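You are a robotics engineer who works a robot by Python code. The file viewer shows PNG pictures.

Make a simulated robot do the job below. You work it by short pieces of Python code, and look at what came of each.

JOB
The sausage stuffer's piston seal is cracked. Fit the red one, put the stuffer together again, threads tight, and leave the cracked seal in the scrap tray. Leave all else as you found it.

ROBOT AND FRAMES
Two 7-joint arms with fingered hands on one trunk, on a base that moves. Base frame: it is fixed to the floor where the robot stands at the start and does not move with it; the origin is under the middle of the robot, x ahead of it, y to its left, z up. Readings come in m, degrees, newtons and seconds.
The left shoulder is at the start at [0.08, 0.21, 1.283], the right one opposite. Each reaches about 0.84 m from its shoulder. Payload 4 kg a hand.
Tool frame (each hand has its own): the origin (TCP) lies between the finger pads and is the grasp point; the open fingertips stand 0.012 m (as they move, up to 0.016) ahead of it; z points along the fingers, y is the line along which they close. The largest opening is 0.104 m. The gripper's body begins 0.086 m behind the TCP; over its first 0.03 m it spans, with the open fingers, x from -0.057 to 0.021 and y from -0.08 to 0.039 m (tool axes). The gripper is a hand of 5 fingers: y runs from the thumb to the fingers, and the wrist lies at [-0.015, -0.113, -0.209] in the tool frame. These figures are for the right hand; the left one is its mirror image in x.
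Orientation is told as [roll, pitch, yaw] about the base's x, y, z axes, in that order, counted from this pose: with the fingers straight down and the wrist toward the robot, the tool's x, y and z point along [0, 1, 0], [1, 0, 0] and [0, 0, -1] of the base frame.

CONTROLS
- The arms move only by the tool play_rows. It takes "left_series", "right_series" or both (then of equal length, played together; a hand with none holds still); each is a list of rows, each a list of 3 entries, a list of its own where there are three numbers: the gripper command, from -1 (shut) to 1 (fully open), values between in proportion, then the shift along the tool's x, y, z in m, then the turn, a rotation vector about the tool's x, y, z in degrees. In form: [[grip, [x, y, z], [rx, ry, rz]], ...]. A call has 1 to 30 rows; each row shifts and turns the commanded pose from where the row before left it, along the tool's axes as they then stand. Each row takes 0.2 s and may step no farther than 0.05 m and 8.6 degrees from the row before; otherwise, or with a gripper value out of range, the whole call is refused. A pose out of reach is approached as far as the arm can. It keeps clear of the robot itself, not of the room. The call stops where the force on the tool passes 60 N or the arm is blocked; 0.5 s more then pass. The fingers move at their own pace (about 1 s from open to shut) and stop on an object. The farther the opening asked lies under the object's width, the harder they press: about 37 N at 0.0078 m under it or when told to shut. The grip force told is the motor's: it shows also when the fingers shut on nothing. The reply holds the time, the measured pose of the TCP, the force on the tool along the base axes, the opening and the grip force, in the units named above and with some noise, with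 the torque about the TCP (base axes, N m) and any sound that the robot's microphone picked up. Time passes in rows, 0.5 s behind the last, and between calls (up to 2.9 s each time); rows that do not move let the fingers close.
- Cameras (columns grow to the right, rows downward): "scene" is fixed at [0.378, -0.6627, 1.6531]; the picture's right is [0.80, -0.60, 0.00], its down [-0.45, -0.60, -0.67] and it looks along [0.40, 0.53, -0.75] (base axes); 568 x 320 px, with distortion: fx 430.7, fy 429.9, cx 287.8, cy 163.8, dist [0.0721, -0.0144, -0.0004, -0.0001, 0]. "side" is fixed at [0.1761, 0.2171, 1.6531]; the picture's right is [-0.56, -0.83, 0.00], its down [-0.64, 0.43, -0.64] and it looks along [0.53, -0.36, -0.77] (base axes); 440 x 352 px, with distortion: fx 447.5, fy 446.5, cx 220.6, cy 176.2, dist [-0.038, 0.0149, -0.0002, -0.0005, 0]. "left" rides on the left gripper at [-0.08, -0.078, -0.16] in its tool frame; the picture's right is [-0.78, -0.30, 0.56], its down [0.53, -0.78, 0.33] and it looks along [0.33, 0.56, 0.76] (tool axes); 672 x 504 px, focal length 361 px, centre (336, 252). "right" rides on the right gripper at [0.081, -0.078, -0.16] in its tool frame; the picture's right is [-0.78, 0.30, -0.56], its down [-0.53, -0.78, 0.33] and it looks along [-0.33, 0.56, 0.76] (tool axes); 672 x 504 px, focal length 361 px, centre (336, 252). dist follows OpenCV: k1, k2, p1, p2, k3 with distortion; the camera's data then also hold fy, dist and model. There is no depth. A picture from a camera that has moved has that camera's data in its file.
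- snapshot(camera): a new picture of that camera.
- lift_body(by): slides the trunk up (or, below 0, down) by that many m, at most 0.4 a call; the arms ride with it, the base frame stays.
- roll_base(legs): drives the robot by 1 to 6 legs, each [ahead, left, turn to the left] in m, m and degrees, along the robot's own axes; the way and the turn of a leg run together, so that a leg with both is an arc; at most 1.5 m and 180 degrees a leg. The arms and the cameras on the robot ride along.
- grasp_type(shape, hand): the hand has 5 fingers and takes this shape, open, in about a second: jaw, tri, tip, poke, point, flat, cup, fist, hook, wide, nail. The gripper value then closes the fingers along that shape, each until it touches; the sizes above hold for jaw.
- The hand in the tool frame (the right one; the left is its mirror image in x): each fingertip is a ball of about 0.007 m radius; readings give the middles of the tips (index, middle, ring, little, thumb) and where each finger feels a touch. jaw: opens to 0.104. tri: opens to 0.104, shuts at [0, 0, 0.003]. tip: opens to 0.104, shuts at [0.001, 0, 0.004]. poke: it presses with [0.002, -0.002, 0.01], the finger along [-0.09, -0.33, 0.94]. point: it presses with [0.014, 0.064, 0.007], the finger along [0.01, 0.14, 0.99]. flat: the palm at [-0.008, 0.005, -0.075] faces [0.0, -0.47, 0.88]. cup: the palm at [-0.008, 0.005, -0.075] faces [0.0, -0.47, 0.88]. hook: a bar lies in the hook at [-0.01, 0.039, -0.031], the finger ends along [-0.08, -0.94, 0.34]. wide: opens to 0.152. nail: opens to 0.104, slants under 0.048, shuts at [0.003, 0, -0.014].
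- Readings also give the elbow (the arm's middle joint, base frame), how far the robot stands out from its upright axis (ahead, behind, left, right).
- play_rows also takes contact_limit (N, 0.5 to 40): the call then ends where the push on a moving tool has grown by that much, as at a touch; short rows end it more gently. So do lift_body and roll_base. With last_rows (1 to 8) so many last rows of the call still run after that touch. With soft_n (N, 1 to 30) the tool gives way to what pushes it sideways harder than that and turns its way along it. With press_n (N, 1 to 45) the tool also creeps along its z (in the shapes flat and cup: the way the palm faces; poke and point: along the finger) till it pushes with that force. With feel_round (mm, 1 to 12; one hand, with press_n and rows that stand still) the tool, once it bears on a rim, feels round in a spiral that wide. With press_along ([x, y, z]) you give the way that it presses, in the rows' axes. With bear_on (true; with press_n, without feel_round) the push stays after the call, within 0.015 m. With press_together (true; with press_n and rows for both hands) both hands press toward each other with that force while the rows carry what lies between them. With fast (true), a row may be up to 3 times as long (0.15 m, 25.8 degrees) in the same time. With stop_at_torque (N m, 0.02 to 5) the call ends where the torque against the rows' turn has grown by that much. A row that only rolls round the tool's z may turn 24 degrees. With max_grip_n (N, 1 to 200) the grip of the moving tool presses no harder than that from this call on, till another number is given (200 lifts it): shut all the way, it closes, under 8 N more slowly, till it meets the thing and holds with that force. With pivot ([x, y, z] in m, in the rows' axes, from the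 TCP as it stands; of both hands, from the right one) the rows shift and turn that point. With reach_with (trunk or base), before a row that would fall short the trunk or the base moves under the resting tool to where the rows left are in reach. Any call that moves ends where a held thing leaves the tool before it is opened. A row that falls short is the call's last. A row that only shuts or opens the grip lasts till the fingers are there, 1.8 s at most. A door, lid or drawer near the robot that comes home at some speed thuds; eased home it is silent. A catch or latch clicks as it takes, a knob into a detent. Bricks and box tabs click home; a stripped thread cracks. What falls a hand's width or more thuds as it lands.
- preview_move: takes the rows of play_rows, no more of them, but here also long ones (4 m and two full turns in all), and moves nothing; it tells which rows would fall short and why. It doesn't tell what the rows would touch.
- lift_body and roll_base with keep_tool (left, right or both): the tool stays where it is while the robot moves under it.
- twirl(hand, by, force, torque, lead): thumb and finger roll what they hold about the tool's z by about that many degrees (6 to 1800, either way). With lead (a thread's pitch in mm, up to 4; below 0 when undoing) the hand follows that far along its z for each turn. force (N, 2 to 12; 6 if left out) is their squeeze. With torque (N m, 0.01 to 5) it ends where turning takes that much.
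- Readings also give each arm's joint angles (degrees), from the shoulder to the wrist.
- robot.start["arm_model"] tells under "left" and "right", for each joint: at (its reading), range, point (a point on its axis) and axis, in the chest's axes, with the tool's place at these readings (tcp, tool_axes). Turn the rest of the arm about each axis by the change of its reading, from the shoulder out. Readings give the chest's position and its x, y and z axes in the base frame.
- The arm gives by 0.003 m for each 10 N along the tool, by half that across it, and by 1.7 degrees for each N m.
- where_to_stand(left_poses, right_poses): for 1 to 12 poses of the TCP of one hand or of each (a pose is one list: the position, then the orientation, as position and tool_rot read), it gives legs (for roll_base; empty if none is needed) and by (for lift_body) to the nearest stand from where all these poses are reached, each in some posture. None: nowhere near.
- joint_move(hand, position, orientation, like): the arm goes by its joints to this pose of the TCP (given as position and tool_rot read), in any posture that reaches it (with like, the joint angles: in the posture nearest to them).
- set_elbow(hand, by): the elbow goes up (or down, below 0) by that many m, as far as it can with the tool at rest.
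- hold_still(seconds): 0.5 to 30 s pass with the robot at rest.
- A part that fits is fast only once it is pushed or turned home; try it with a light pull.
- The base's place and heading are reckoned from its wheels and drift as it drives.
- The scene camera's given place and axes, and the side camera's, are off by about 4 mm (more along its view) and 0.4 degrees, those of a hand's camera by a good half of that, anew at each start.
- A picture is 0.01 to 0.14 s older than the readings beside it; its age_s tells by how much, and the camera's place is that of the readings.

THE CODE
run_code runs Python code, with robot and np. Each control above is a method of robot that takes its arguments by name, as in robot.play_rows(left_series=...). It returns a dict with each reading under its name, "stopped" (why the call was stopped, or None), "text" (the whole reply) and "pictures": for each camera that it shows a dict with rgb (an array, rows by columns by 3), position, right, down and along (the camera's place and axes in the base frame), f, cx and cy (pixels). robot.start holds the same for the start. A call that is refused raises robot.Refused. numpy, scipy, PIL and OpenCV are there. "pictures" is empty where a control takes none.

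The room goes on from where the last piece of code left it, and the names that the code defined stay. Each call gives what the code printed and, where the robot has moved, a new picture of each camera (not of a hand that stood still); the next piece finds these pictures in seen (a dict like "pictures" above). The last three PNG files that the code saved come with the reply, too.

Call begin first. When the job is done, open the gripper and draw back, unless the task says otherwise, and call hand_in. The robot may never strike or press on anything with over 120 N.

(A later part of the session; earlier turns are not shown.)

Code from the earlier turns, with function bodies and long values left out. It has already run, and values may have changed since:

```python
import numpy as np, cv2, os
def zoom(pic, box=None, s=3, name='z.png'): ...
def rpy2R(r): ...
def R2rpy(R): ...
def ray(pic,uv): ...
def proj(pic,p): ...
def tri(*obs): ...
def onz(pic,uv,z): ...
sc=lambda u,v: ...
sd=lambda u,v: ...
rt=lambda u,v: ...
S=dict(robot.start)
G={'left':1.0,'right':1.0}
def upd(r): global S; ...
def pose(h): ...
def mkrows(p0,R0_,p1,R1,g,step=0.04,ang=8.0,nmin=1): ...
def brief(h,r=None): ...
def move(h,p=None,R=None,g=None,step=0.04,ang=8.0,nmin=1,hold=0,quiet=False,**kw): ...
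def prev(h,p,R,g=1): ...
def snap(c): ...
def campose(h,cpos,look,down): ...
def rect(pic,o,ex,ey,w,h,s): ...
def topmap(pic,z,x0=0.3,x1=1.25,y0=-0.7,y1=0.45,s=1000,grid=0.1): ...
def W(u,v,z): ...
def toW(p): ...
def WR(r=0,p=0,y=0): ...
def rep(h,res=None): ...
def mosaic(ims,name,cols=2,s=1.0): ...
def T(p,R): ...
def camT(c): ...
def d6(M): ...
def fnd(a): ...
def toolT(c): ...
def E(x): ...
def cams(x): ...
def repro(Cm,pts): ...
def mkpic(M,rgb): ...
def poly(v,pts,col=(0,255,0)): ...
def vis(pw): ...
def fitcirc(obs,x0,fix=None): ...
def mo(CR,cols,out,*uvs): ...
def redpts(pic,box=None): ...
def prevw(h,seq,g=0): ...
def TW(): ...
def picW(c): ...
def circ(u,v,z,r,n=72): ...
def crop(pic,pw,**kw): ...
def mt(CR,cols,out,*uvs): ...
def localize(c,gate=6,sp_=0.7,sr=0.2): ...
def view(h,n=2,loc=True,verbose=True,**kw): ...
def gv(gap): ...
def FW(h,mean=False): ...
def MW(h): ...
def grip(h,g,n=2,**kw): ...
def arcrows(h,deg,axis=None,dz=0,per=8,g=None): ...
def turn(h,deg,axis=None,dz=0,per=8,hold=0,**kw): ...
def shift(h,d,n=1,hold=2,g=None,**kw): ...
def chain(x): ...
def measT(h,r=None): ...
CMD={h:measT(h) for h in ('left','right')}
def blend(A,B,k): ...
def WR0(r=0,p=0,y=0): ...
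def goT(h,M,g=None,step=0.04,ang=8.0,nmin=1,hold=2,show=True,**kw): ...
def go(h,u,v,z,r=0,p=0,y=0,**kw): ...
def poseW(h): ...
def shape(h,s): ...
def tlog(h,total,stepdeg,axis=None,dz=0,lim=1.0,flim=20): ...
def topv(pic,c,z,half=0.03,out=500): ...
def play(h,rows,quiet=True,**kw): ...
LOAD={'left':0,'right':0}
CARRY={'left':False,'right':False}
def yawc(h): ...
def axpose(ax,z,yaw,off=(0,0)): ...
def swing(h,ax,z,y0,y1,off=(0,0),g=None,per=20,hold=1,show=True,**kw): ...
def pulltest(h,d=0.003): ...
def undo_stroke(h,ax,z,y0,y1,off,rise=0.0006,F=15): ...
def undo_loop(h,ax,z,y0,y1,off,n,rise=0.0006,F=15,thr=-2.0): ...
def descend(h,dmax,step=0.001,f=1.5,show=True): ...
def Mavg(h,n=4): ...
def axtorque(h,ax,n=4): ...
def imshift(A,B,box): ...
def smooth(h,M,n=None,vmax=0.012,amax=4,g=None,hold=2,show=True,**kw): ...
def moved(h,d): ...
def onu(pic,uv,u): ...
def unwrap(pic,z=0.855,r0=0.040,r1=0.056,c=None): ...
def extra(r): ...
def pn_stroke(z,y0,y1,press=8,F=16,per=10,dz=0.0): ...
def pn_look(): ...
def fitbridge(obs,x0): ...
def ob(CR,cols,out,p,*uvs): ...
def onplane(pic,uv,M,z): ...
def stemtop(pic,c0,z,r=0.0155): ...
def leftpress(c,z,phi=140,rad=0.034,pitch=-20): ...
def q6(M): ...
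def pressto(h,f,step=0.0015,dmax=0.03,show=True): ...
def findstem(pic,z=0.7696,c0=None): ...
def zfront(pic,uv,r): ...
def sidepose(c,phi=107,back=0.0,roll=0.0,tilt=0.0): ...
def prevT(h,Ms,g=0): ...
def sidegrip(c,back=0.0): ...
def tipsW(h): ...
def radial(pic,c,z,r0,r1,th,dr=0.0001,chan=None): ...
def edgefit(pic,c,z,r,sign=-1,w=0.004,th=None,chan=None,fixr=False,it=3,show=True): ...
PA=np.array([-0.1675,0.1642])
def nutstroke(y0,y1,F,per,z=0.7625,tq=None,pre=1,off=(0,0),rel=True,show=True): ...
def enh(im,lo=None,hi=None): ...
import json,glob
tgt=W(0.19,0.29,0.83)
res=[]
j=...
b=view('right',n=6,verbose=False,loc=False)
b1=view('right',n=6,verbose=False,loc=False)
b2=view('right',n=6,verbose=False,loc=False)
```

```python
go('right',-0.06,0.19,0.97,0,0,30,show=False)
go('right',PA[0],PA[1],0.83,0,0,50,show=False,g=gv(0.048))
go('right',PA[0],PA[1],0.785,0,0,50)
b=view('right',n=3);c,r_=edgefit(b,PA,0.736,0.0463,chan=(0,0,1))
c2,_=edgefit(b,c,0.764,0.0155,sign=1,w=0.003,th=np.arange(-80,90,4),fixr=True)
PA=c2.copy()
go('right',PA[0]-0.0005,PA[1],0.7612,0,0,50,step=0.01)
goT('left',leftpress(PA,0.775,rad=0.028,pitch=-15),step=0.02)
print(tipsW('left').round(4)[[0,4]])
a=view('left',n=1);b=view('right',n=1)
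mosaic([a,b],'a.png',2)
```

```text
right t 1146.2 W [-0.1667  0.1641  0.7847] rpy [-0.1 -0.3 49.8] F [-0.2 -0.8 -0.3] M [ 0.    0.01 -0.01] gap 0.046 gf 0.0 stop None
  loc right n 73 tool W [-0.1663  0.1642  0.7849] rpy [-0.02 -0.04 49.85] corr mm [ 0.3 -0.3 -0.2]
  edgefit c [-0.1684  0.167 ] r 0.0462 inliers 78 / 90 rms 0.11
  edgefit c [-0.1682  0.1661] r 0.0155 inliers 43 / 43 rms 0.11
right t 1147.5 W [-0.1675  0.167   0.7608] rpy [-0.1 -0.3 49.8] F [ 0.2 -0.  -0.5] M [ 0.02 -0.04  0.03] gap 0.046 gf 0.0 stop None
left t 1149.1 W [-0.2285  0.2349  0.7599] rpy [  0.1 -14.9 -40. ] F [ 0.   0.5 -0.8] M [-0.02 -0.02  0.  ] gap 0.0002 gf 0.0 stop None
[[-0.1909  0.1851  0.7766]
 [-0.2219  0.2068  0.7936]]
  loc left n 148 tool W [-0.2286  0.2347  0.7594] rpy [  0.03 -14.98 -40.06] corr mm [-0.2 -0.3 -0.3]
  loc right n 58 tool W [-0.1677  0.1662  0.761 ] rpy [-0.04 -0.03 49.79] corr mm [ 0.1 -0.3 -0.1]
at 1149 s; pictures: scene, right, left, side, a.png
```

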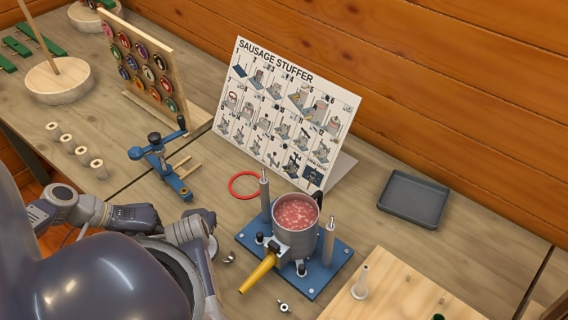

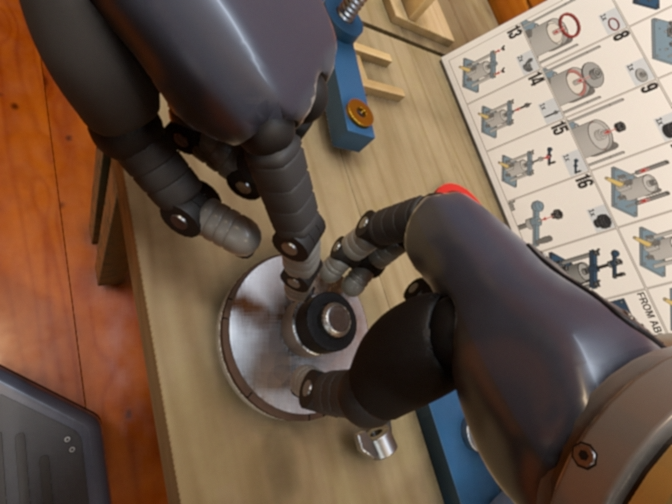

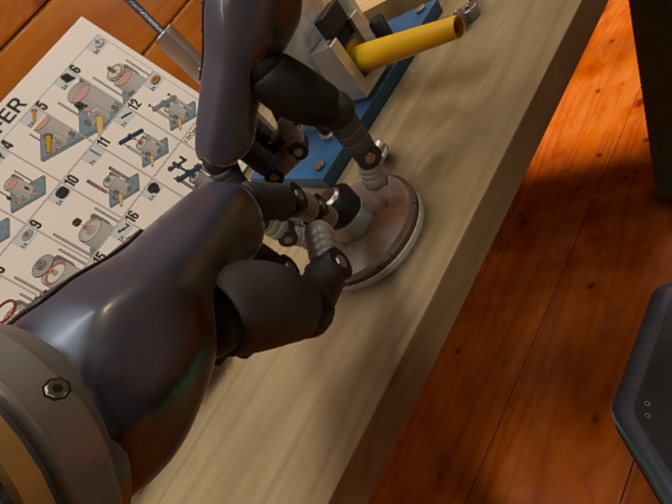

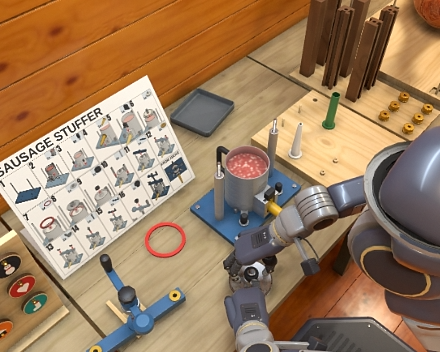

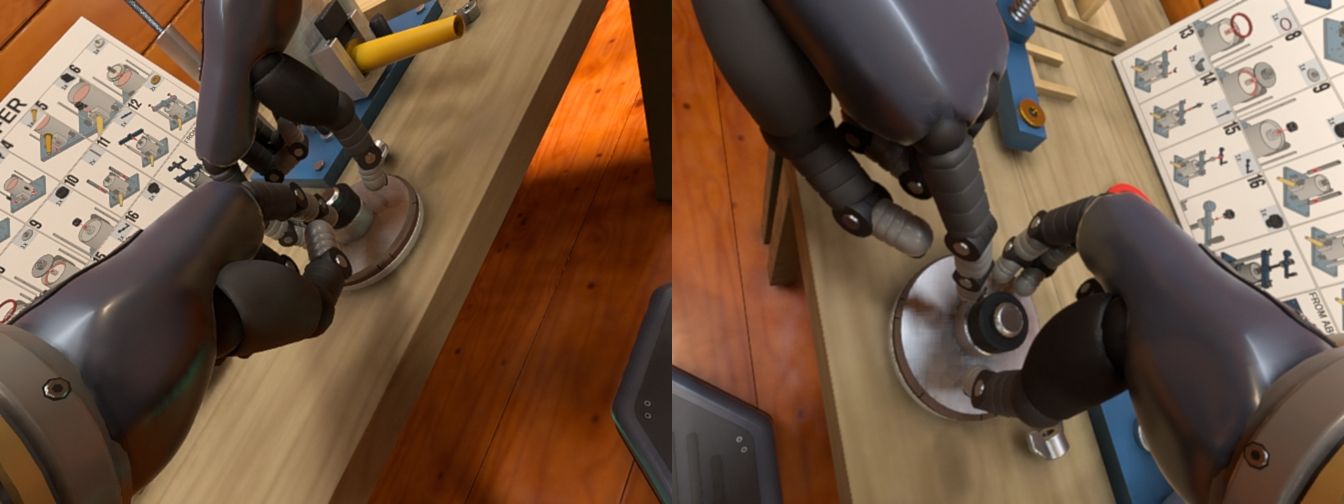

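```python
goT('left',leftpress(PA,0.744,rad=0.028,pitch=-15),step=0.01,show=False)
def leftpin(F,phi=140,show=True):
    for i in range(12):
        f=FW('left',True)
        if f[2]>F-2: break
        dz=min(0.006,max(0.002,(F-f[2])/1300))
        d=np.array([f[0]/2500+0.15*dz*np.cos(np.radians(phi)),f[1]/2500+0.15*dz*np.sin(np.radians(phi)),-dz]) if f[2]>3 else np.array([0,0,-dz])
        p,R=poseW('left');play('left',[[G['left'],[float(x) for x in R.T@d],[0,0,0]]]+[[G['left'],[0,0,0],[0,0,0]]]*2)
    if show: rep('left');print(tipsW('left').round(4)[[0,4]])
leftpin(34)
l0=view('left',n=2,verbose=False)
play('right',[[-1,[0,0,0],[0,0,0]]]*2,max_grip_n=20);rep('right',S)
IM=[l0]
for k in range(4):
    r=play('right',[[-1,[0,0,-0.0025],[0,0,0]]])
    print(k,'F',FW('right').round(1),'z',measT('right',r)[2,3].round(4),'cmd',CMD['right'][2,3].round(4),'gap',S['right_finger_gap'],'Lf',FW('left').round(1),S['stopped'] or '');extra(r)
    if r['stopped'] or (k>0 and FW('right')[2]>-2.5): break
l1=view('left',n=1,verbose=False);b=view('right',n=1,verbose=False)
mosaic([crop(x,(*PA,0.75),half=0.055,out=450) for x in (l0,l1,b)],'a.png',3)
```

```text
left t 1156.2 W [-0.2284  0.2363  0.713 ] rpy [ -0.6 -20.2 -40. ] F [-0.7  0.8 33.8] M [-1.67 -1.3  -0.09] gap 0.0002 gf 0.0 stop None
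[[-0.1882  0.1846  0.7393]
 [-0.2241  0.2106  0.7489]]
right t 1157.7 W [-0.1703  0.1647  0.7611] rpy [-0.1 -0.4 49.8] F [1.2 1.4 0.2] M [ 0.03 -0.04 -0.01] gap 0.022 gf 14.1 stop None
   >> right_touch: [[0.0075, 0.0141, 0.0047], [-0.0054, 0.0149, 0.0065], -, -, [0.0012, -0.0143, 0.0038]]
0 F [ 1.4  1.7 -4.7] z 0.7607 cmd 0.7636 gap 0.0209 Lf [-0.2  0.6 33.3] 
   >> right_touch: [[0.0075, 0.0132, 0.0042], [-0.006, 0.0148, 0.0061], -, -, [0.0009, -0.0153, 0.0032]]
1 F [ 0.1 -0.7  0.2] z 0.7663 cmd 0.7661 gap 0.0199 Lf [ 0.2 -0.8 32.4] 
   >> right_touch: [[0.008, 0.0134, 0.0041], [-0.0061, 0.0142, 0.0035], -, -, [0.0015, -0.0145, 0.0034]]
   >> heard: pop
at 1160 s; pictures: scene, right, left, side, a.png
```

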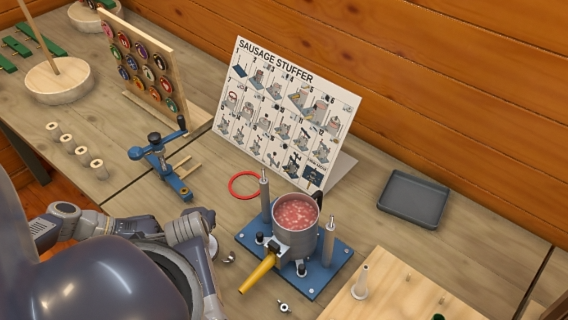

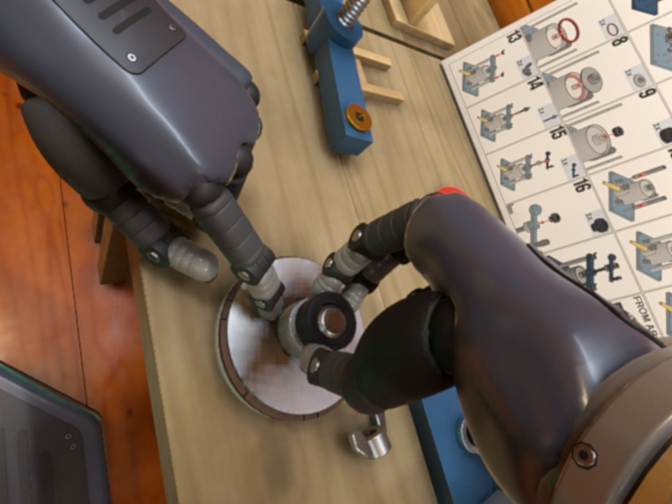

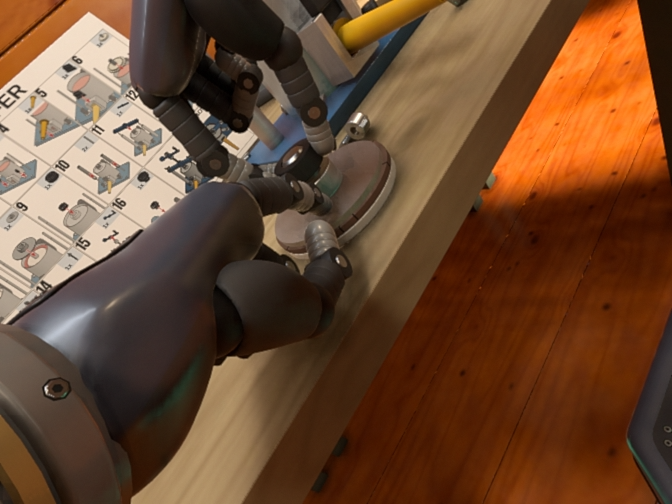

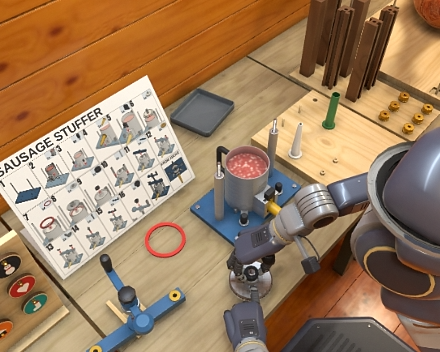

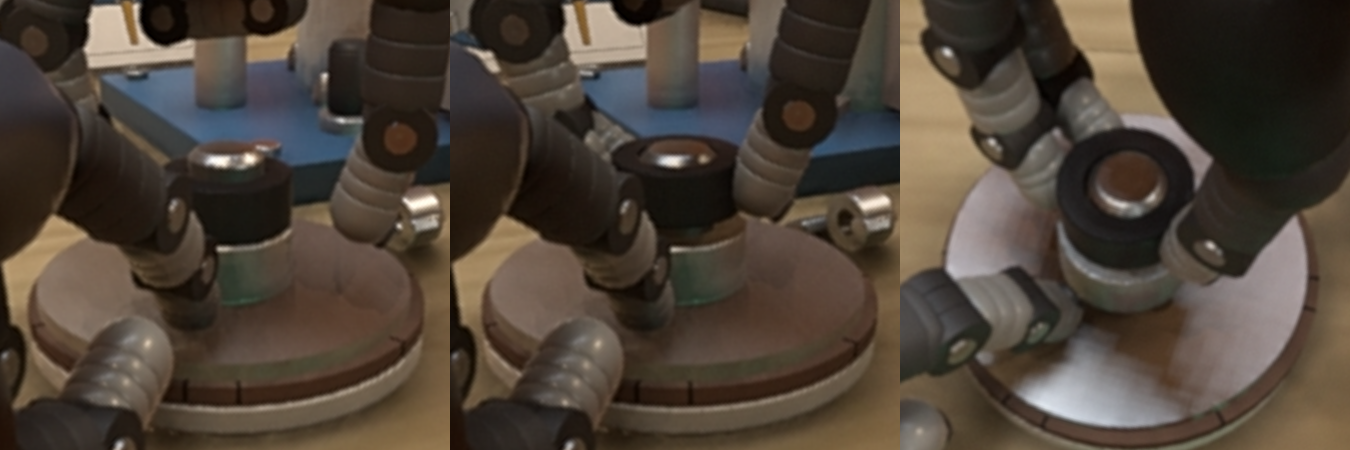

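```python
play('right',[[-1,[0,0,-0.003],[0,0,0]]]*2,max_grip_n=8);print(FW('right').round(1))
r=play('right',[[-1,[0,0,-0.004],[0,0,0]]]*6);rep('right',r)
CARRY['right']=True
shift('left',[0,0,0.04],n=8,hold=1)
goT('left',moved('left',[-0.05,0.08,0.08]),show=False)
RINGP=np.array([-0.078,0.215])
go('right',RINGP[0],RINGP[1],0.795,0,0,50,step=0.02)
b=view('right',n=2);a=view('left',n=2)
mosaic([crop(b,(*RINGP,0.78),half=0.05,out=600),crop(a,(*RINGP,0.78),half=0.05,out=600)],'a.png',2)
```

```text
[ 0.8 -0.1  1.3]
right t 1162.3 W [-0.1697  0.1656  0.7967] rpy [-0.1  0.2 50.2] F [ 0.7 -0.2  0.4] M [ 0.    0.01 -0.01] gap 0.0216 gf 5.7 stop None
   >> right_touch: [[0.0081, 0.0125, 0.0056], [-0.0052, 0.0135, 0.003], -, -, [0.0015, -0.0155, 0.0042]]
left t 1164.5 W [-0.2346  0.2381  0.7349] rpy [ -0.2 -15.4 -40. ] F [-0.8  0.1  1.8] M [-0.03 -0.09  0.01] gap 0.0961 gf 0.0 stop None
   >> right_touch: [[0.0074, 0.0142, 0.0051], [-0.0056, 0.0143, 0.0036], -, -, [0.0005, -0.0152, 0.0029]]
right t 1168.3 W [-0.078   0.2151  0.7926] rpy [ 0.1  0.2 50.3] F [ 0.4 -0.4 -0.5] M [-0.02 -0.01  0.  ] gap 0.0216 gf 5.6 stop None
   >> right_touch: [[0.0067, 0.0135, 0.0053], [-0.0061, 0.0147, 0.0042], -, -, [0.0007, -0.0147, 0.0026]]
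  loc right n 46 tool W [-0.0773  0.2148  0.7934] rpy [-0.06  0.21 50.25] corr mm [ 0.8 -0.1  0.4]
  loc left n 143 tool W [-0.2833  0.3189  0.8138] rpy [ -0.27 -15.16 -39.99] corr mm [ 0. -0.  0.]
at 1168 s; pictures: scene, right, left, side, a.png
```

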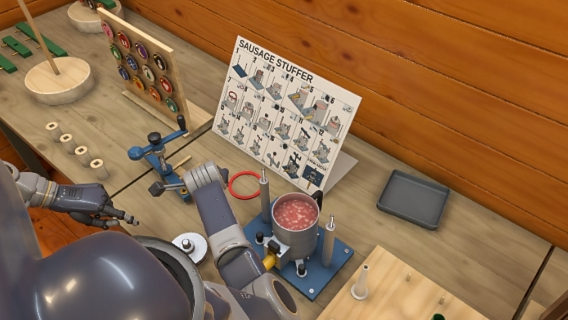

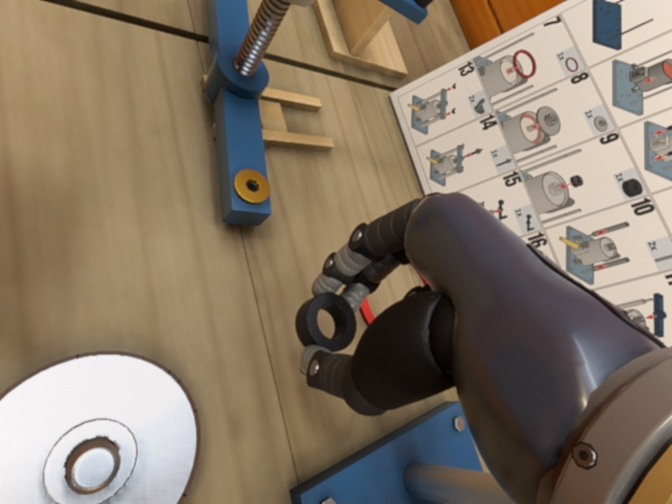

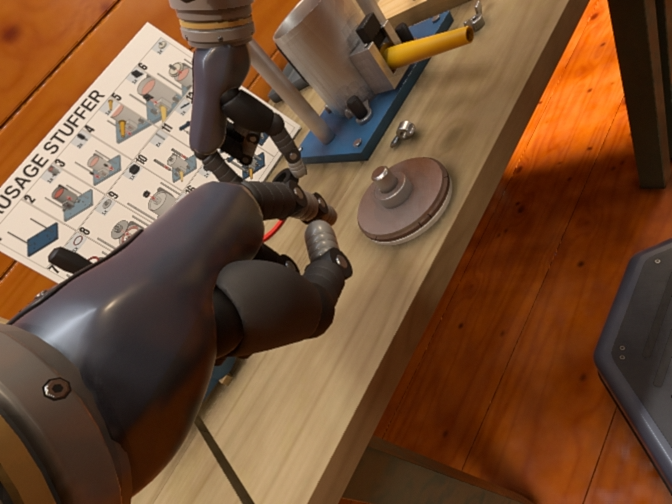

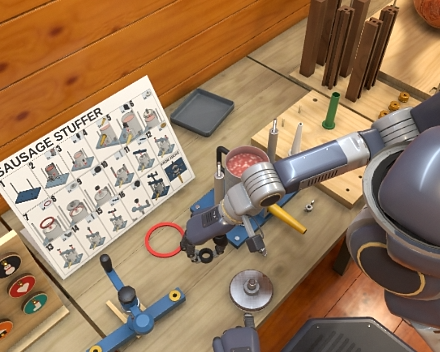

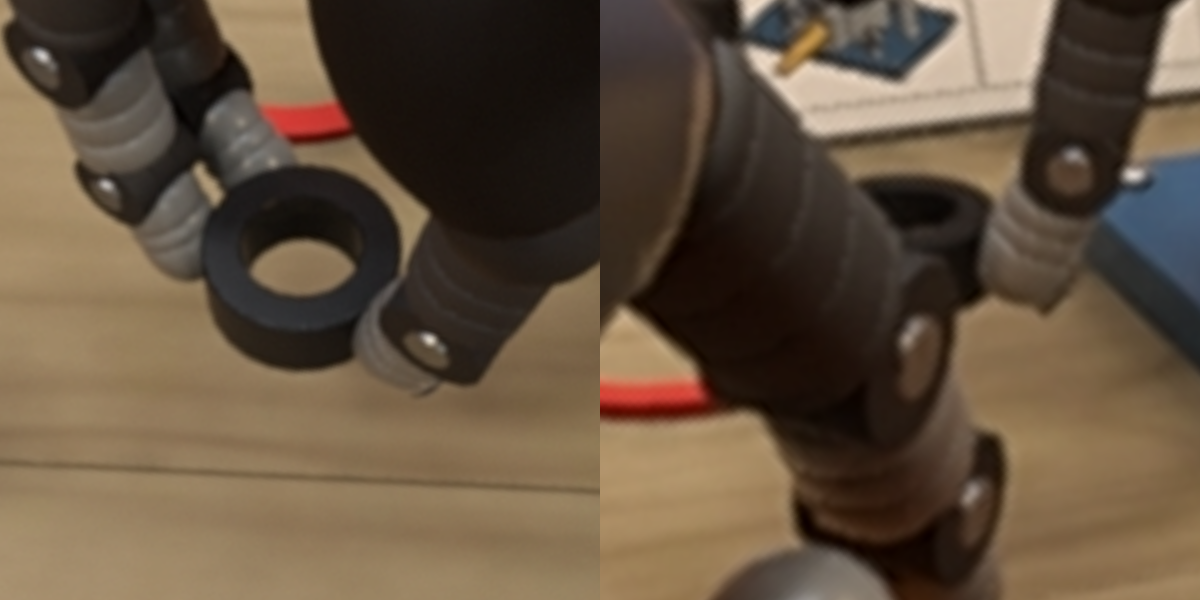

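```python
go('right',RINGP[0],RINGP[1],0.737,0,0,50,step=0.015)
play('right',[[-1,[0,0,0],[0,0,0]]]*2)
descend('right',0.008,step=0.001,f=1.2)
RING_Z=measT('right')[2,3];print(RING_Z)
play('right',[[gv(0.045),[0,0,0],[0,0,0]]]*2);CARRY['right']=False
RING_VIEW=view('right',n=2);RING_T=CMD['right'].copy()
go('right',RINGP[0],RINGP[1],0.80,0,0,50,step=0.015,show=False)
go('right',PA[0],PA[1],0.79,0,0,30,g=gv(0.05))
b=view('right',n=4);a=view('left',n=3)
c,r_=edgefit(b,PA,0.736,0.0463,chan=(0,0,1))
mosaic([crop(b,(*PA,0.75),half=0.055,out=600,draw=[circ(*c,0.75,0.0165)]),crop(a,(*PA,0.75),half=0.055,out=600)],'a.png',2)
```

```text
right t 1169.6 W [-0.0786  0.2165  0.7371] rpy [-0.1  0.1 50.4] F [ 0.4  0.2 -0.7] M [-0.01  0.    0.01] gap 0.0216 gf 5.7 stop None
   >> right_touch: [[0.0071, 0.0146, 0.0049], [-0.0055, 0.0144, 0.005], -, -, [0.0004, -0.0148, 0.0026]]
  z cmd 0.7362 meas 0.7366 [-0.2 -0.3 -0.3]
  z cmd 0.7354 meas 0.7359 [-0.2  0.1 -0.1]
  z cmd 0.7343 meas 0.7340 [0.3 0.1 0.2]
  z cmd 0.7331 meas 0.7325 [-0.  -0.3 -0.1]
  z cmd 0.7322 meas 0.7324 [-0.5 -0.1  1.2]
0.7324000000000002
  loc right n 27 tool W [-0.0767  0.2152  0.7321] rpy [-0.04  0.32 50.31] corr mm [ 0.3 -0.   0.1]
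right t 1179.2 W [-0.1678  0.1661  0.7897] rpy [-0.2 -0.3 29.8] F [-0.1 -0.1  0.4] M [-0.   -0.02 -0.02] gap 0.0493 gf 0.0 stop None
  loc right n 134 tool W [-0.1668  0.1654  0.7901] rpy [-0.12 -0.31 29.8 ] corr mm [ 0.6 -0.1 -0.2]
  loc left n 179 tool W [-0.283   0.3187  0.8137] rpy [ -0.24 -15.15 -39.99] corr mm [ 0.8 -0.3  0.3]
  edgefit c [-0.1685  0.1678] r 0.0468 inliers 15 / 90 rms 0.25
at 1179 s; pictures: scene, right, side, a.png
```

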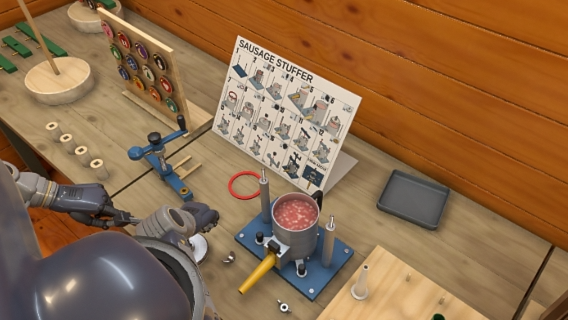

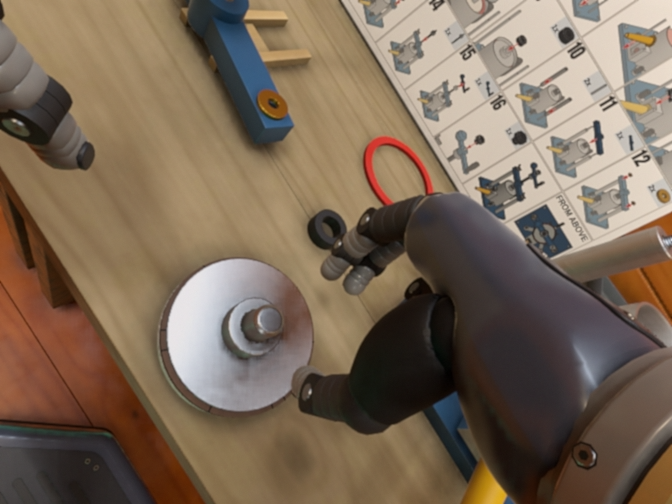

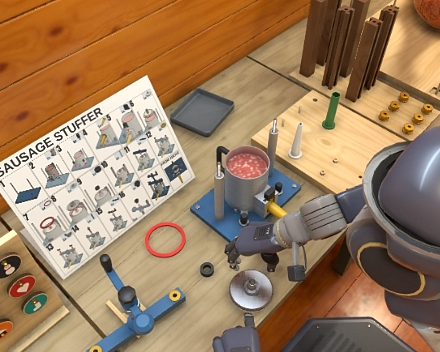

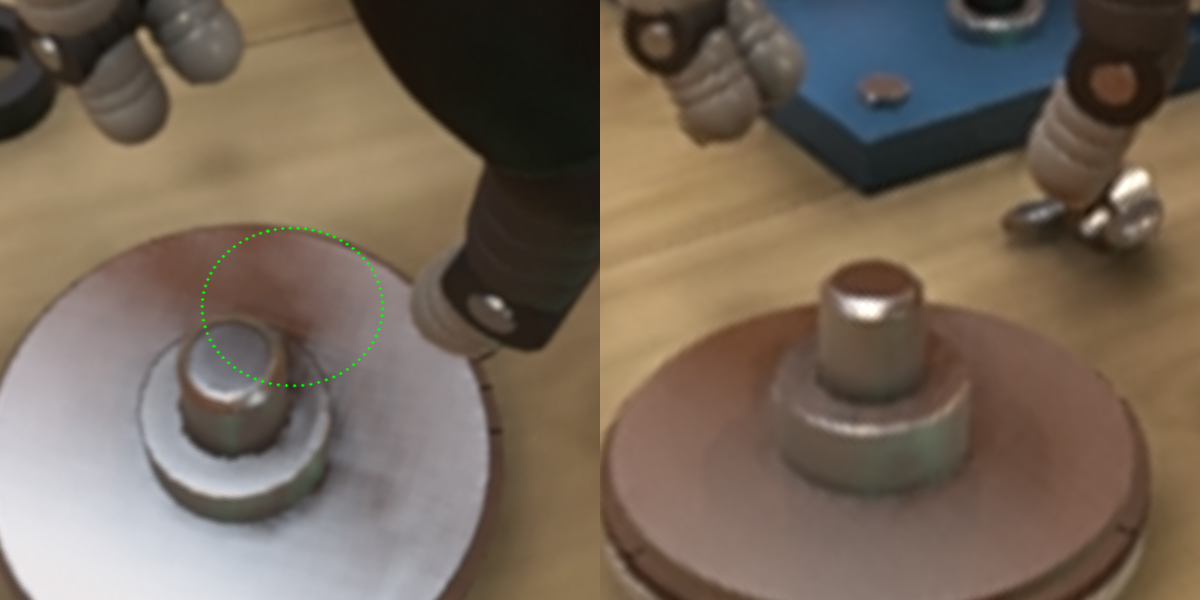

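```python
goT('left',moved('left',[-0.03,0.08,0.10]),show=False)
p=onz(b,(241,335),0.736);print(p)
c,r_=edgefit(b,p,0.736,0.0463,chan=(0,0,1),w=0.005,it=4)
c2,_=edgefit(b,c,0.750,0.0165,w=0.002,th=np.arange(90,270,4))
PA=c.copy()
go('right',PA[0]-0.0007,PA[1],0.78,0,0,30,show=False)
go('right',PA[0]-0.0007,PA[1],0.7490,0,0,30,step=0.01)
play('right',[[-1,[0,0,0],[0,0,0]]]*3,max_grip_n=10);rep('right',S)
b=view('right',n=2)
mosaic([crop(b,(*PA,0.745),half=0.055,out=600)],'a.png',1)
```

```text
[-0.1908  0.1826  0.736 ]
  edgefit c [-0.1886  0.1832] r 0.0484 inliers 49 / 90 rms 0.19
  edgefit c [-0.1858  0.1833] r 0.0164 inliers 43 / 45 rms 0.14
right t 1182.7 W [-0.1906  0.182   0.7492] rpy [ 0.   0.  29.8] F [-0.4  0.3  0.1] M [ 0.01 -0.   -0.02] gap 0.0493 gf 0.1 stop None
right t 1185.0 W [-0.1907  0.1821  0.7493] rpy [ 0.2 -0.1 29.9] F [-0.5 -0.1 -0.2] M [ 0.05 -0.02  0.  ] gap 0.0252 gf 7.9 stop None
   >> right_touch: [[0.0064, 0.0141, 0.0042], [-0.008, 0.0162, 0.0027], -, -, [-0.0003, -0.0151, 0.0024]]
  loc right n 79 tool W [-0.1894  0.1827  0.7498] rpy [ 0.18 -0.04 29.81] corr mm [1.1 0.  0.3]
at 1185 s; pictures: scene, right, left, side, a.png
```

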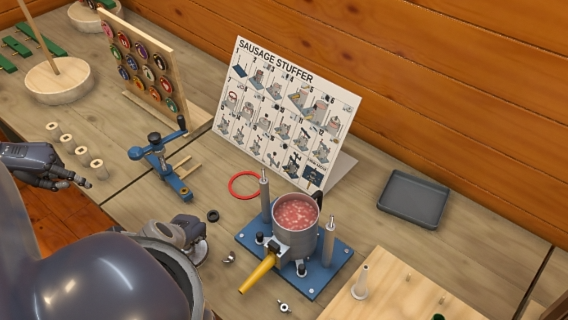

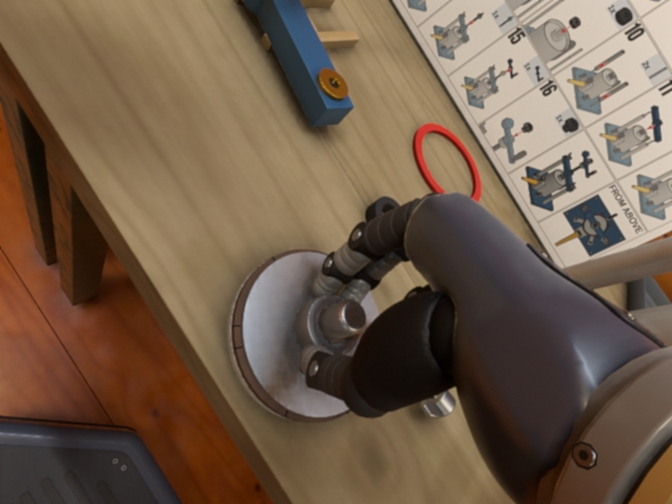

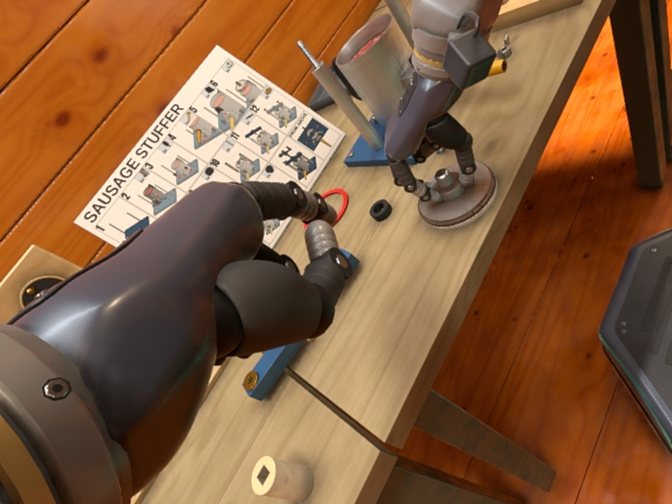

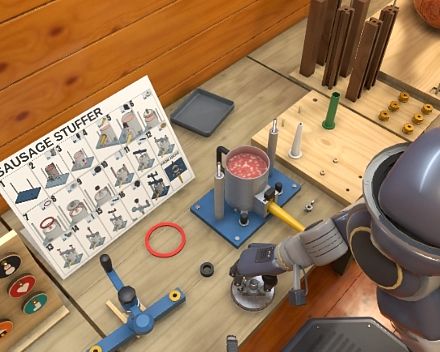

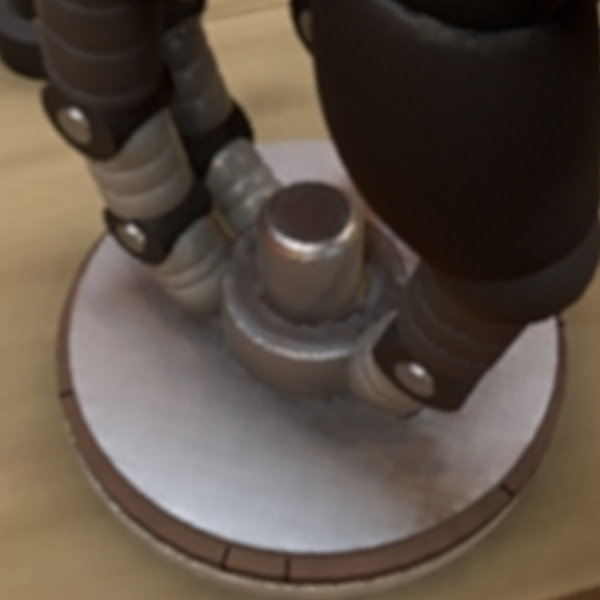

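```python
smooth('right',moved('right',[0.025,-0.003,0]),vmax=0.004)
shift('right',[-0.0007,0,0],hold=1)
for k in range(4):
    r=play('right',[[-1,[0,0,-0.002],[0,0,0]]]*2+[[-1,[0,0,0],[0,0,0]]]*2);print(FW('right',True).round(1),measT('right',r)[2,3].round(4))
b=view('right',n=2);a=view('left',n=2);PA=np.array([-0.165,0.18])
mosaic([crop(b,(*PA,0.745),half=0.06,out=600),crop(a,(*PA,0.745),half=0.06,out=600)],'a.png',2)
```

```text
right t 1187.8 W [-0.1646  0.1801  0.7488] rpy [ 0.2  0.  29.9] F [-1.2  0.3  1.2] M [ 0.    0.01 -0.02] gap 0.025 gf 10.1 stop None
   >> right_touch: [[0.0068, 0.0135, 0.0042], [-0.0084, 0.0144, 0.0035], -, -, [-0.0001, -0.0149, 0.0031]]
right t 1188.5 W [-0.1649  0.18    0.7489] rpy [ 0.2 -0.1 29.8] F [-0.2 -0.8  2.2] M [ 0.01 -0.02 -0.04] gap 0.0248 gf 10.1 stop None
   >> right_touch: [[0.0063, 0.0139, 0.0053], [-0.0072, 0.0158, 0.0039], -, -, [-0.0003, -0.0143, 0.0031]]
[ 0.  -0.3 -0.7] 0.7544
[-0.1 -0.1 -0.8] 0.7571
[ 0.3  0.1 -0.9] 0.7611
[ 0.   0.1 -0.6] 0.7646
  loc right n 91 tool W [-0.1643  0.1809  0.7654] rpy [ 0.19  0.01 29.7 ] corr mm [ 0.8 -0.4  0.4]
  loc left n 134 tool W [-0.3141  0.3985  0.913 ] rpy [ -0.19 -15.17 -39.98] corr mm [ 0.3 -0.1 -0. ]
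at 1192 s; pictures: scene, right, side, a.png
```

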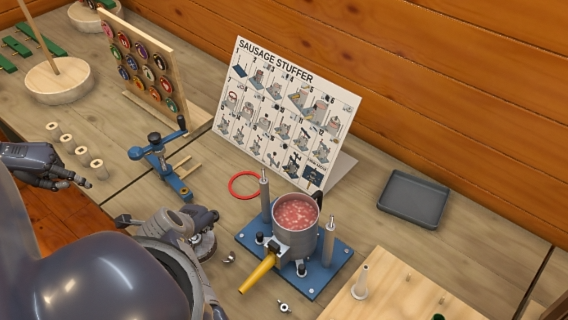

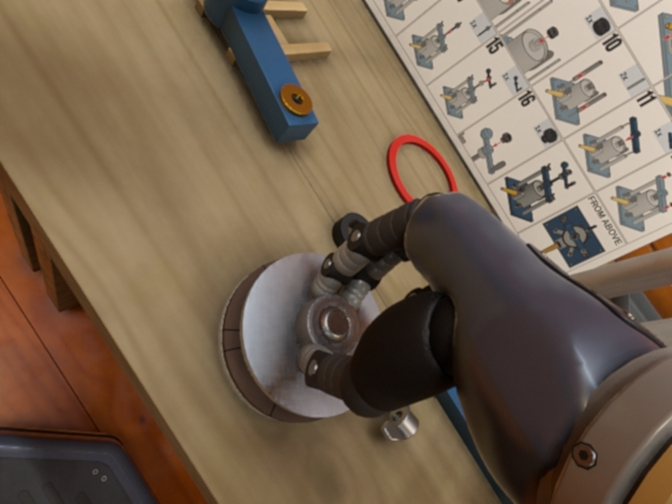

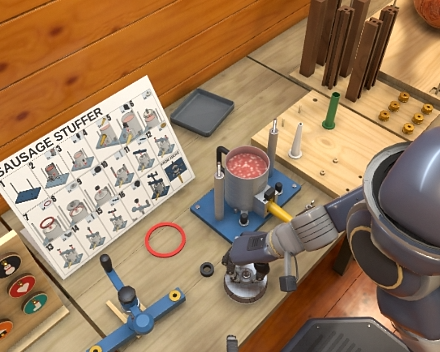

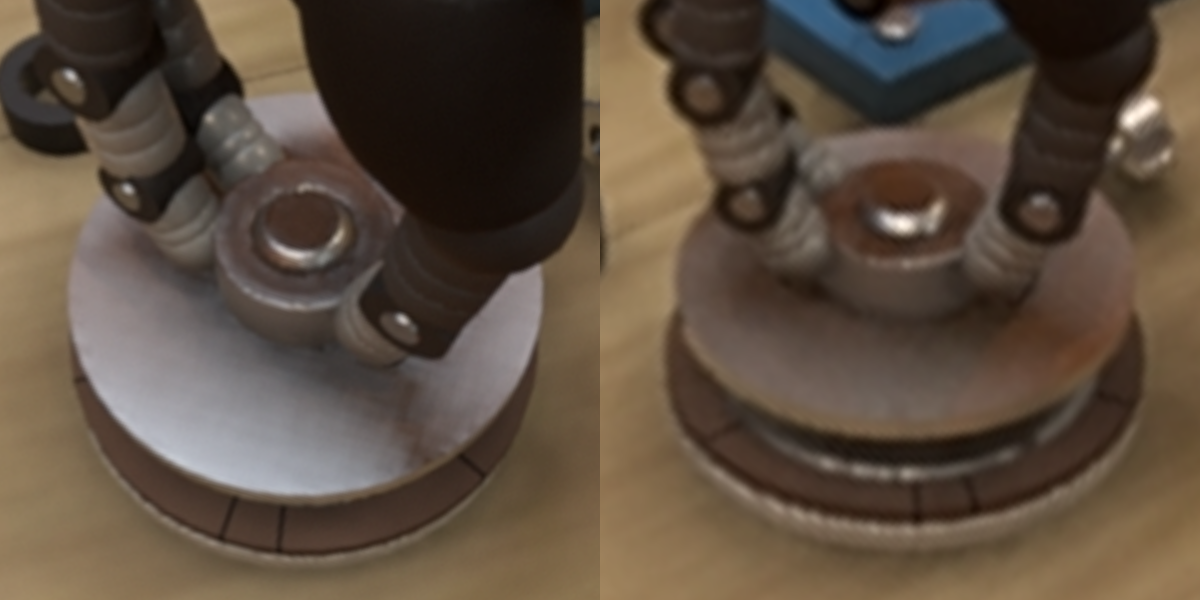

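```python
LOAD['right']=0.75;CARRY['right']=True
r=play('right',[[-1,[0,0,-0.004],[0,0,0]]]*8+[[-1,[0,0,0],[0,0,0]]]*2);rep('right',r)
goT('left',moved('left',[0.0,0.13,0.08]),show=True)
PLP=np.array([-0.168,0.312])
smooth('right',T([PLP[0],PLP[1],0.795],WR0(0,0,45)),vmax=0.02)
b=view('right',n=2)
mosaic([b],'a.png',1)
```

```text
right t 1194.2 W [-0.1667  0.1814  0.7974] rpy [ 0.2  0.  29.8] F [-0.7  0.1 -1.1] M [-0.02 -0.01 -0.03] gap 0.0247 gf 10.3 stop None
   >> right_touch: [[0.0057, 0.0137, 0.0039], [-0.0077, 0.0153, 0.0037], -, -, [0.0003, -0.0141, 0.0029]]
left t 1195.7 W [-0.3142  0.5292  0.9943] rpy [ -0.2 -15.1 -40.1] F [ 0.1 -0.3  0.2] M [0.   0.01 0.01] gap 0.0003 gf 0.0 stop None
   >> right_touch: [[0.006, 0.0136, 0.0045], [-0.0076, 0.0166, 0.0035], -, -, [0.0003, -0.0149, 0.0019]]
right t 1198.3 W [-0.1679  0.3126  0.7961] rpy [ 0.2 -0.1 45.1] F [-0.2  0.  -0.8] M [ 0.02 -0.01 -0.01] gap 0.0248 gf 9.8 stop None
   >> right_touch: [[0.006, 0.0126, 0.0036], [-0.0075, 0.0159, 0.0036], -, -, [-0.0005, -0.0151, 0.0033]]
  loc right n 24 tool W [-0.1672  0.3129  0.7952] rpy [ 0.2   0.14 44.95] corr mm [ 0.1 -0.3 -0.2]
at 1198 s; pictures: scene, right, left, side, a.png
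```

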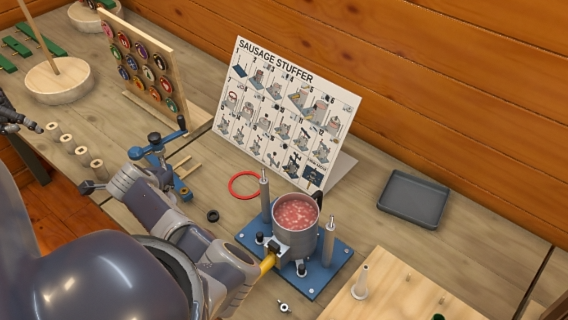

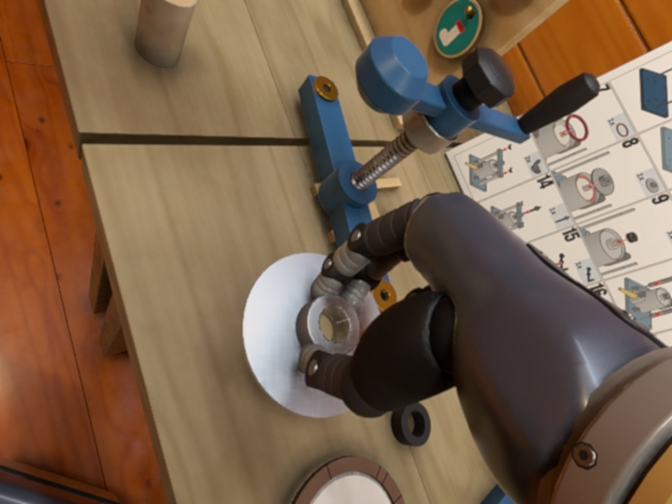

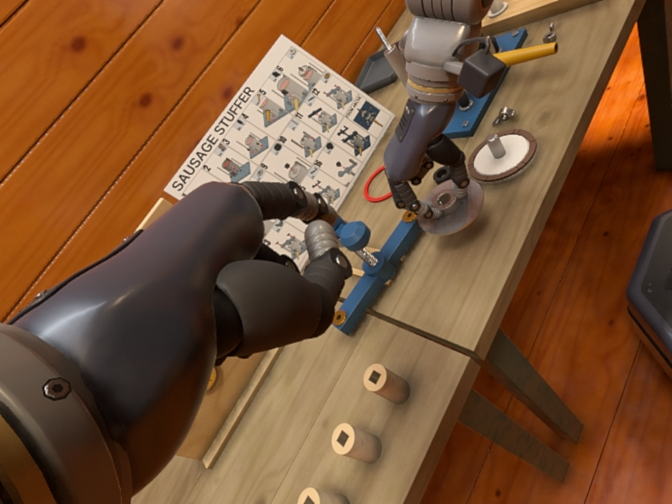

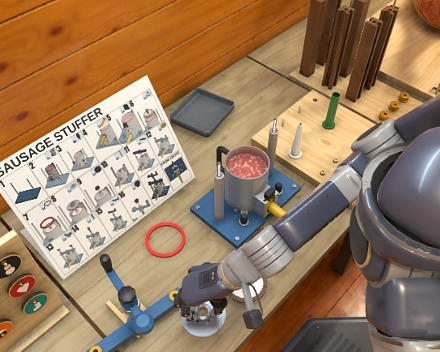

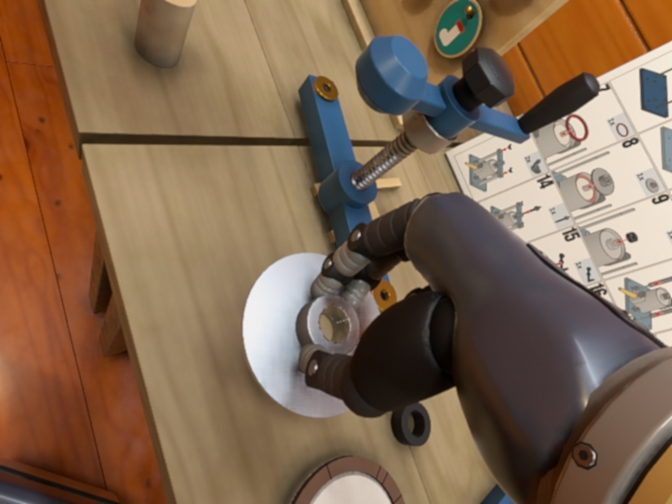

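```python
go('right',PLP[0],PLP[1],0.7415,0,0,45,step=0.012,hold=3)
descend('right',0.008,step=0.001,f=1.3)
PLATE_Z=measT('right')[2,3]
play('right',[[gv(0.046),[0,0,0],[0,0,0]]]*2);CARRY['right']=False;LOAD['right']=0
PLATE_T=CMD['right'].copy()
go('right',PLP[0],PLP[1],0.81,0,0,45,step=0.015,show=False)
go('right',PA[0],PA[1],0.80,0,0,30,g=1.0)
b=view('right',n=4)
mosaic([crop(b,(*PA,0.735),half=0.06,out=900)],'a.png',1)
```

```text
right t 1200.2 W [-0.1684  0.3118  0.7408] rpy [ 0.2 -0.1 44.9] F [-0.3  0.3 -1. ] M [ 0.01 -0.   -0.02] gap 0.0244 gf 10.1 stop None
   >> right_touch: [[0.0063, 0.0128, 0.0039], [-0.0083, 0.0166, 0.003], -, -, [0.0001, -0.0143, 0.0028]]
  z cmd 0.7408 meas 0.7422 [-0.1 -0.1 -0.8]
  z cmd 0.7396 meas 0.7392 [ 0.1 -0.2 -0.8]
  z cmd 0.7386 meas 0.7383 [ 0.   0.  -1.1]
  z cmd 0.7374 meas 0.7368 [-0.6 -0.1 -0.8]
  z cmd 0.7364 meas 0.7370 [ 0.2 -0.3  0.5]
right t 1209.5 W [-0.1644  0.1813  0.8004] rpy [-0.2 -0.3 30.1] F [-0.5  0.7  1.1] M [-0.02  0.02  0.  ] gap 0.0974 gf 0.0 stop None
  loc right n 141 tool W [-0.1643  0.1804  0.8016] rpy [-0.18 -0.14 30.09] corr mm [ 0.2 -0.3 -0.3]
at 1210 s; pictures: scene, right, side, a.png
```

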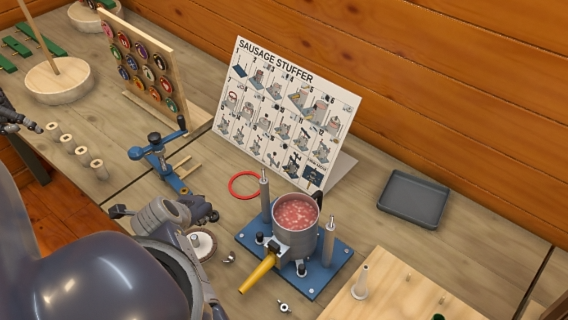

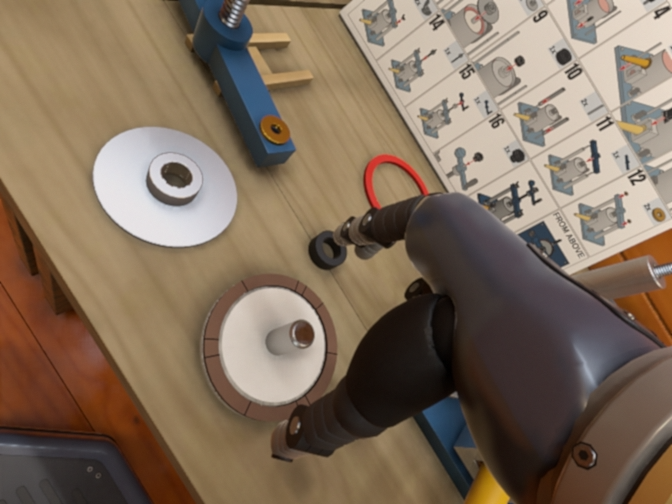

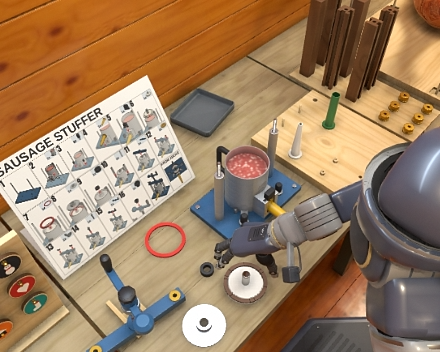

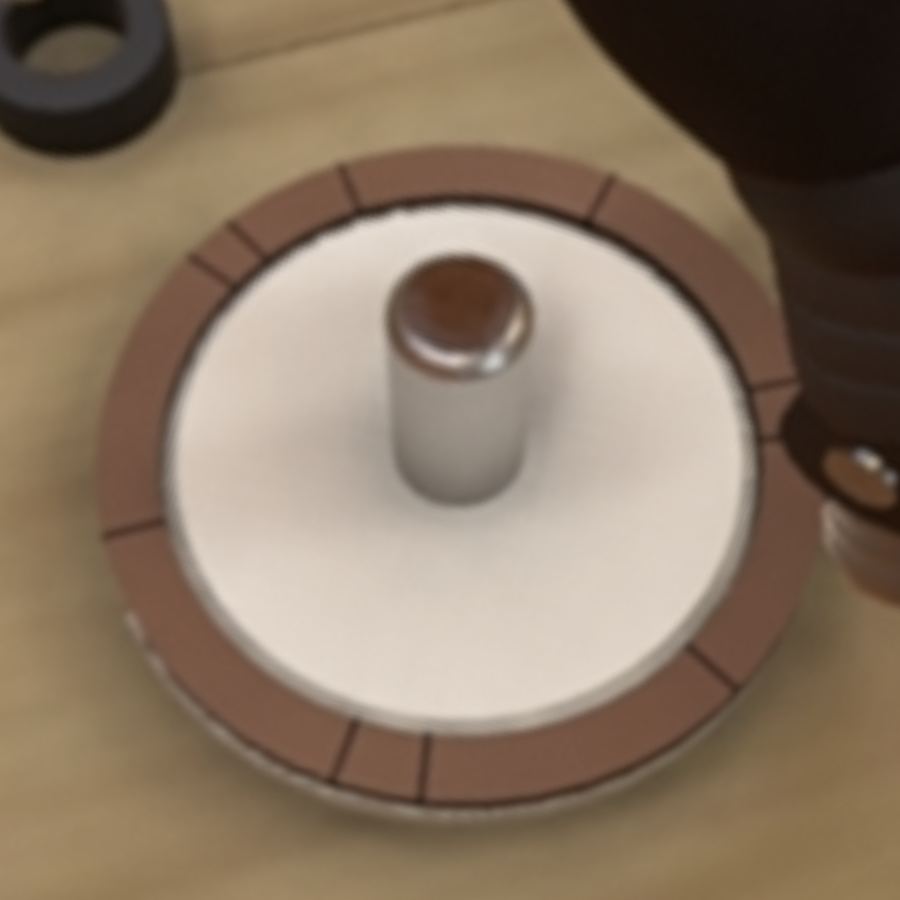

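```python
co,ro=edgefit(b,PA,0.732,0.049,sign=1,w=0.003,chan=(0,1,0),th=np.r_[-70:110:3])
ci,ri=edgefit(b,co,0.732,0.0403,sign=-1,w=0.002,chan=(0,1,0),th=np.r_[70:240:3])
cb,rb_=edgefit(b,co,0.732,0.039,sign=-1,w=0.002,chan=(0,1,0),th=np.r_[-90:70:3])
cs,rs=edgefit(b,co,0.769,0.0085,sign=1,w=0.002,chan=(0,1,0),th=np.r_[-80:70:5])
cp,rp=edgefit(b,PLP,0.7245,0.0463,sign=-1,w=0.004,chan=(0,0,1))
print(S['right_fingertips'])
mosaic([crop(b,(*PA,0.735),half=0.06,out=900,draw=[circ(*co,0.732,ro),circ(*co,0.732,0.0403),circ(*cs,0.769,rs)])],'a.png',1)
# tray reach
print(robot.preview_move(right_series=mkrows(CMD['right'][:3,3],CMD['right'][:3,:3],np.array([0.30,-0.155,0.95]),WR0(0,-20,0),0,0.1,25)+mkrows(np.array([0.30,-0.155,0.95]),WR0(0,-20,0),np.array([0.30,-0.155,0.74]),WR0(0,-20,0),0,0.05,25))['text'])
```

```text
edgefit c [-0.1632  0.178 ] r 0.0492 inliers 58 / 60 rms 0.1
  edgefit c [-0.165   0.1781] r 0.0391 inliers 44 / 57 rms 0.15
  edgefit c [-0.1639  0.1784] r 0.0392 inliers 54 / 54 rms 0.13
  edgefit c [-0.1649  0.1788] r 0.0088 inliers 30 / 30 rms 0.0
  edgefit c [-0.1653  0.3096] r 0.046 inliers 90 / 90 rms 0.07
[[0.0098, 0.0582, 0.0031], [-0.0073, 0.059, 0.0035], [-0.0252, -0.0068, -0.0545], [-0.0364, -0.0083, -0.0611], [-0.0006, -0.0591, 0.0012]]
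right hand would fall short: row 9, 10, 11 (row 9: joint 4 at its end (1 is at the shoulder); short by 0.032 m and 0.0 degrees; the last pose is in reach with the trunk moved by -0.25 m; with reach_with the robot looks for a place from which the rows are in reach)
right fingertips at the last pose, as now bent (base frame): [[1.099, -0.286, 0.758], [1.104, -0.302, 0.758], [1.027, -0.336, 0.791], [1.026, -0.347, 0.797], [0.993, -0.318, 0.72]]
at 1212 s; pictures: scene, side, a.png
```

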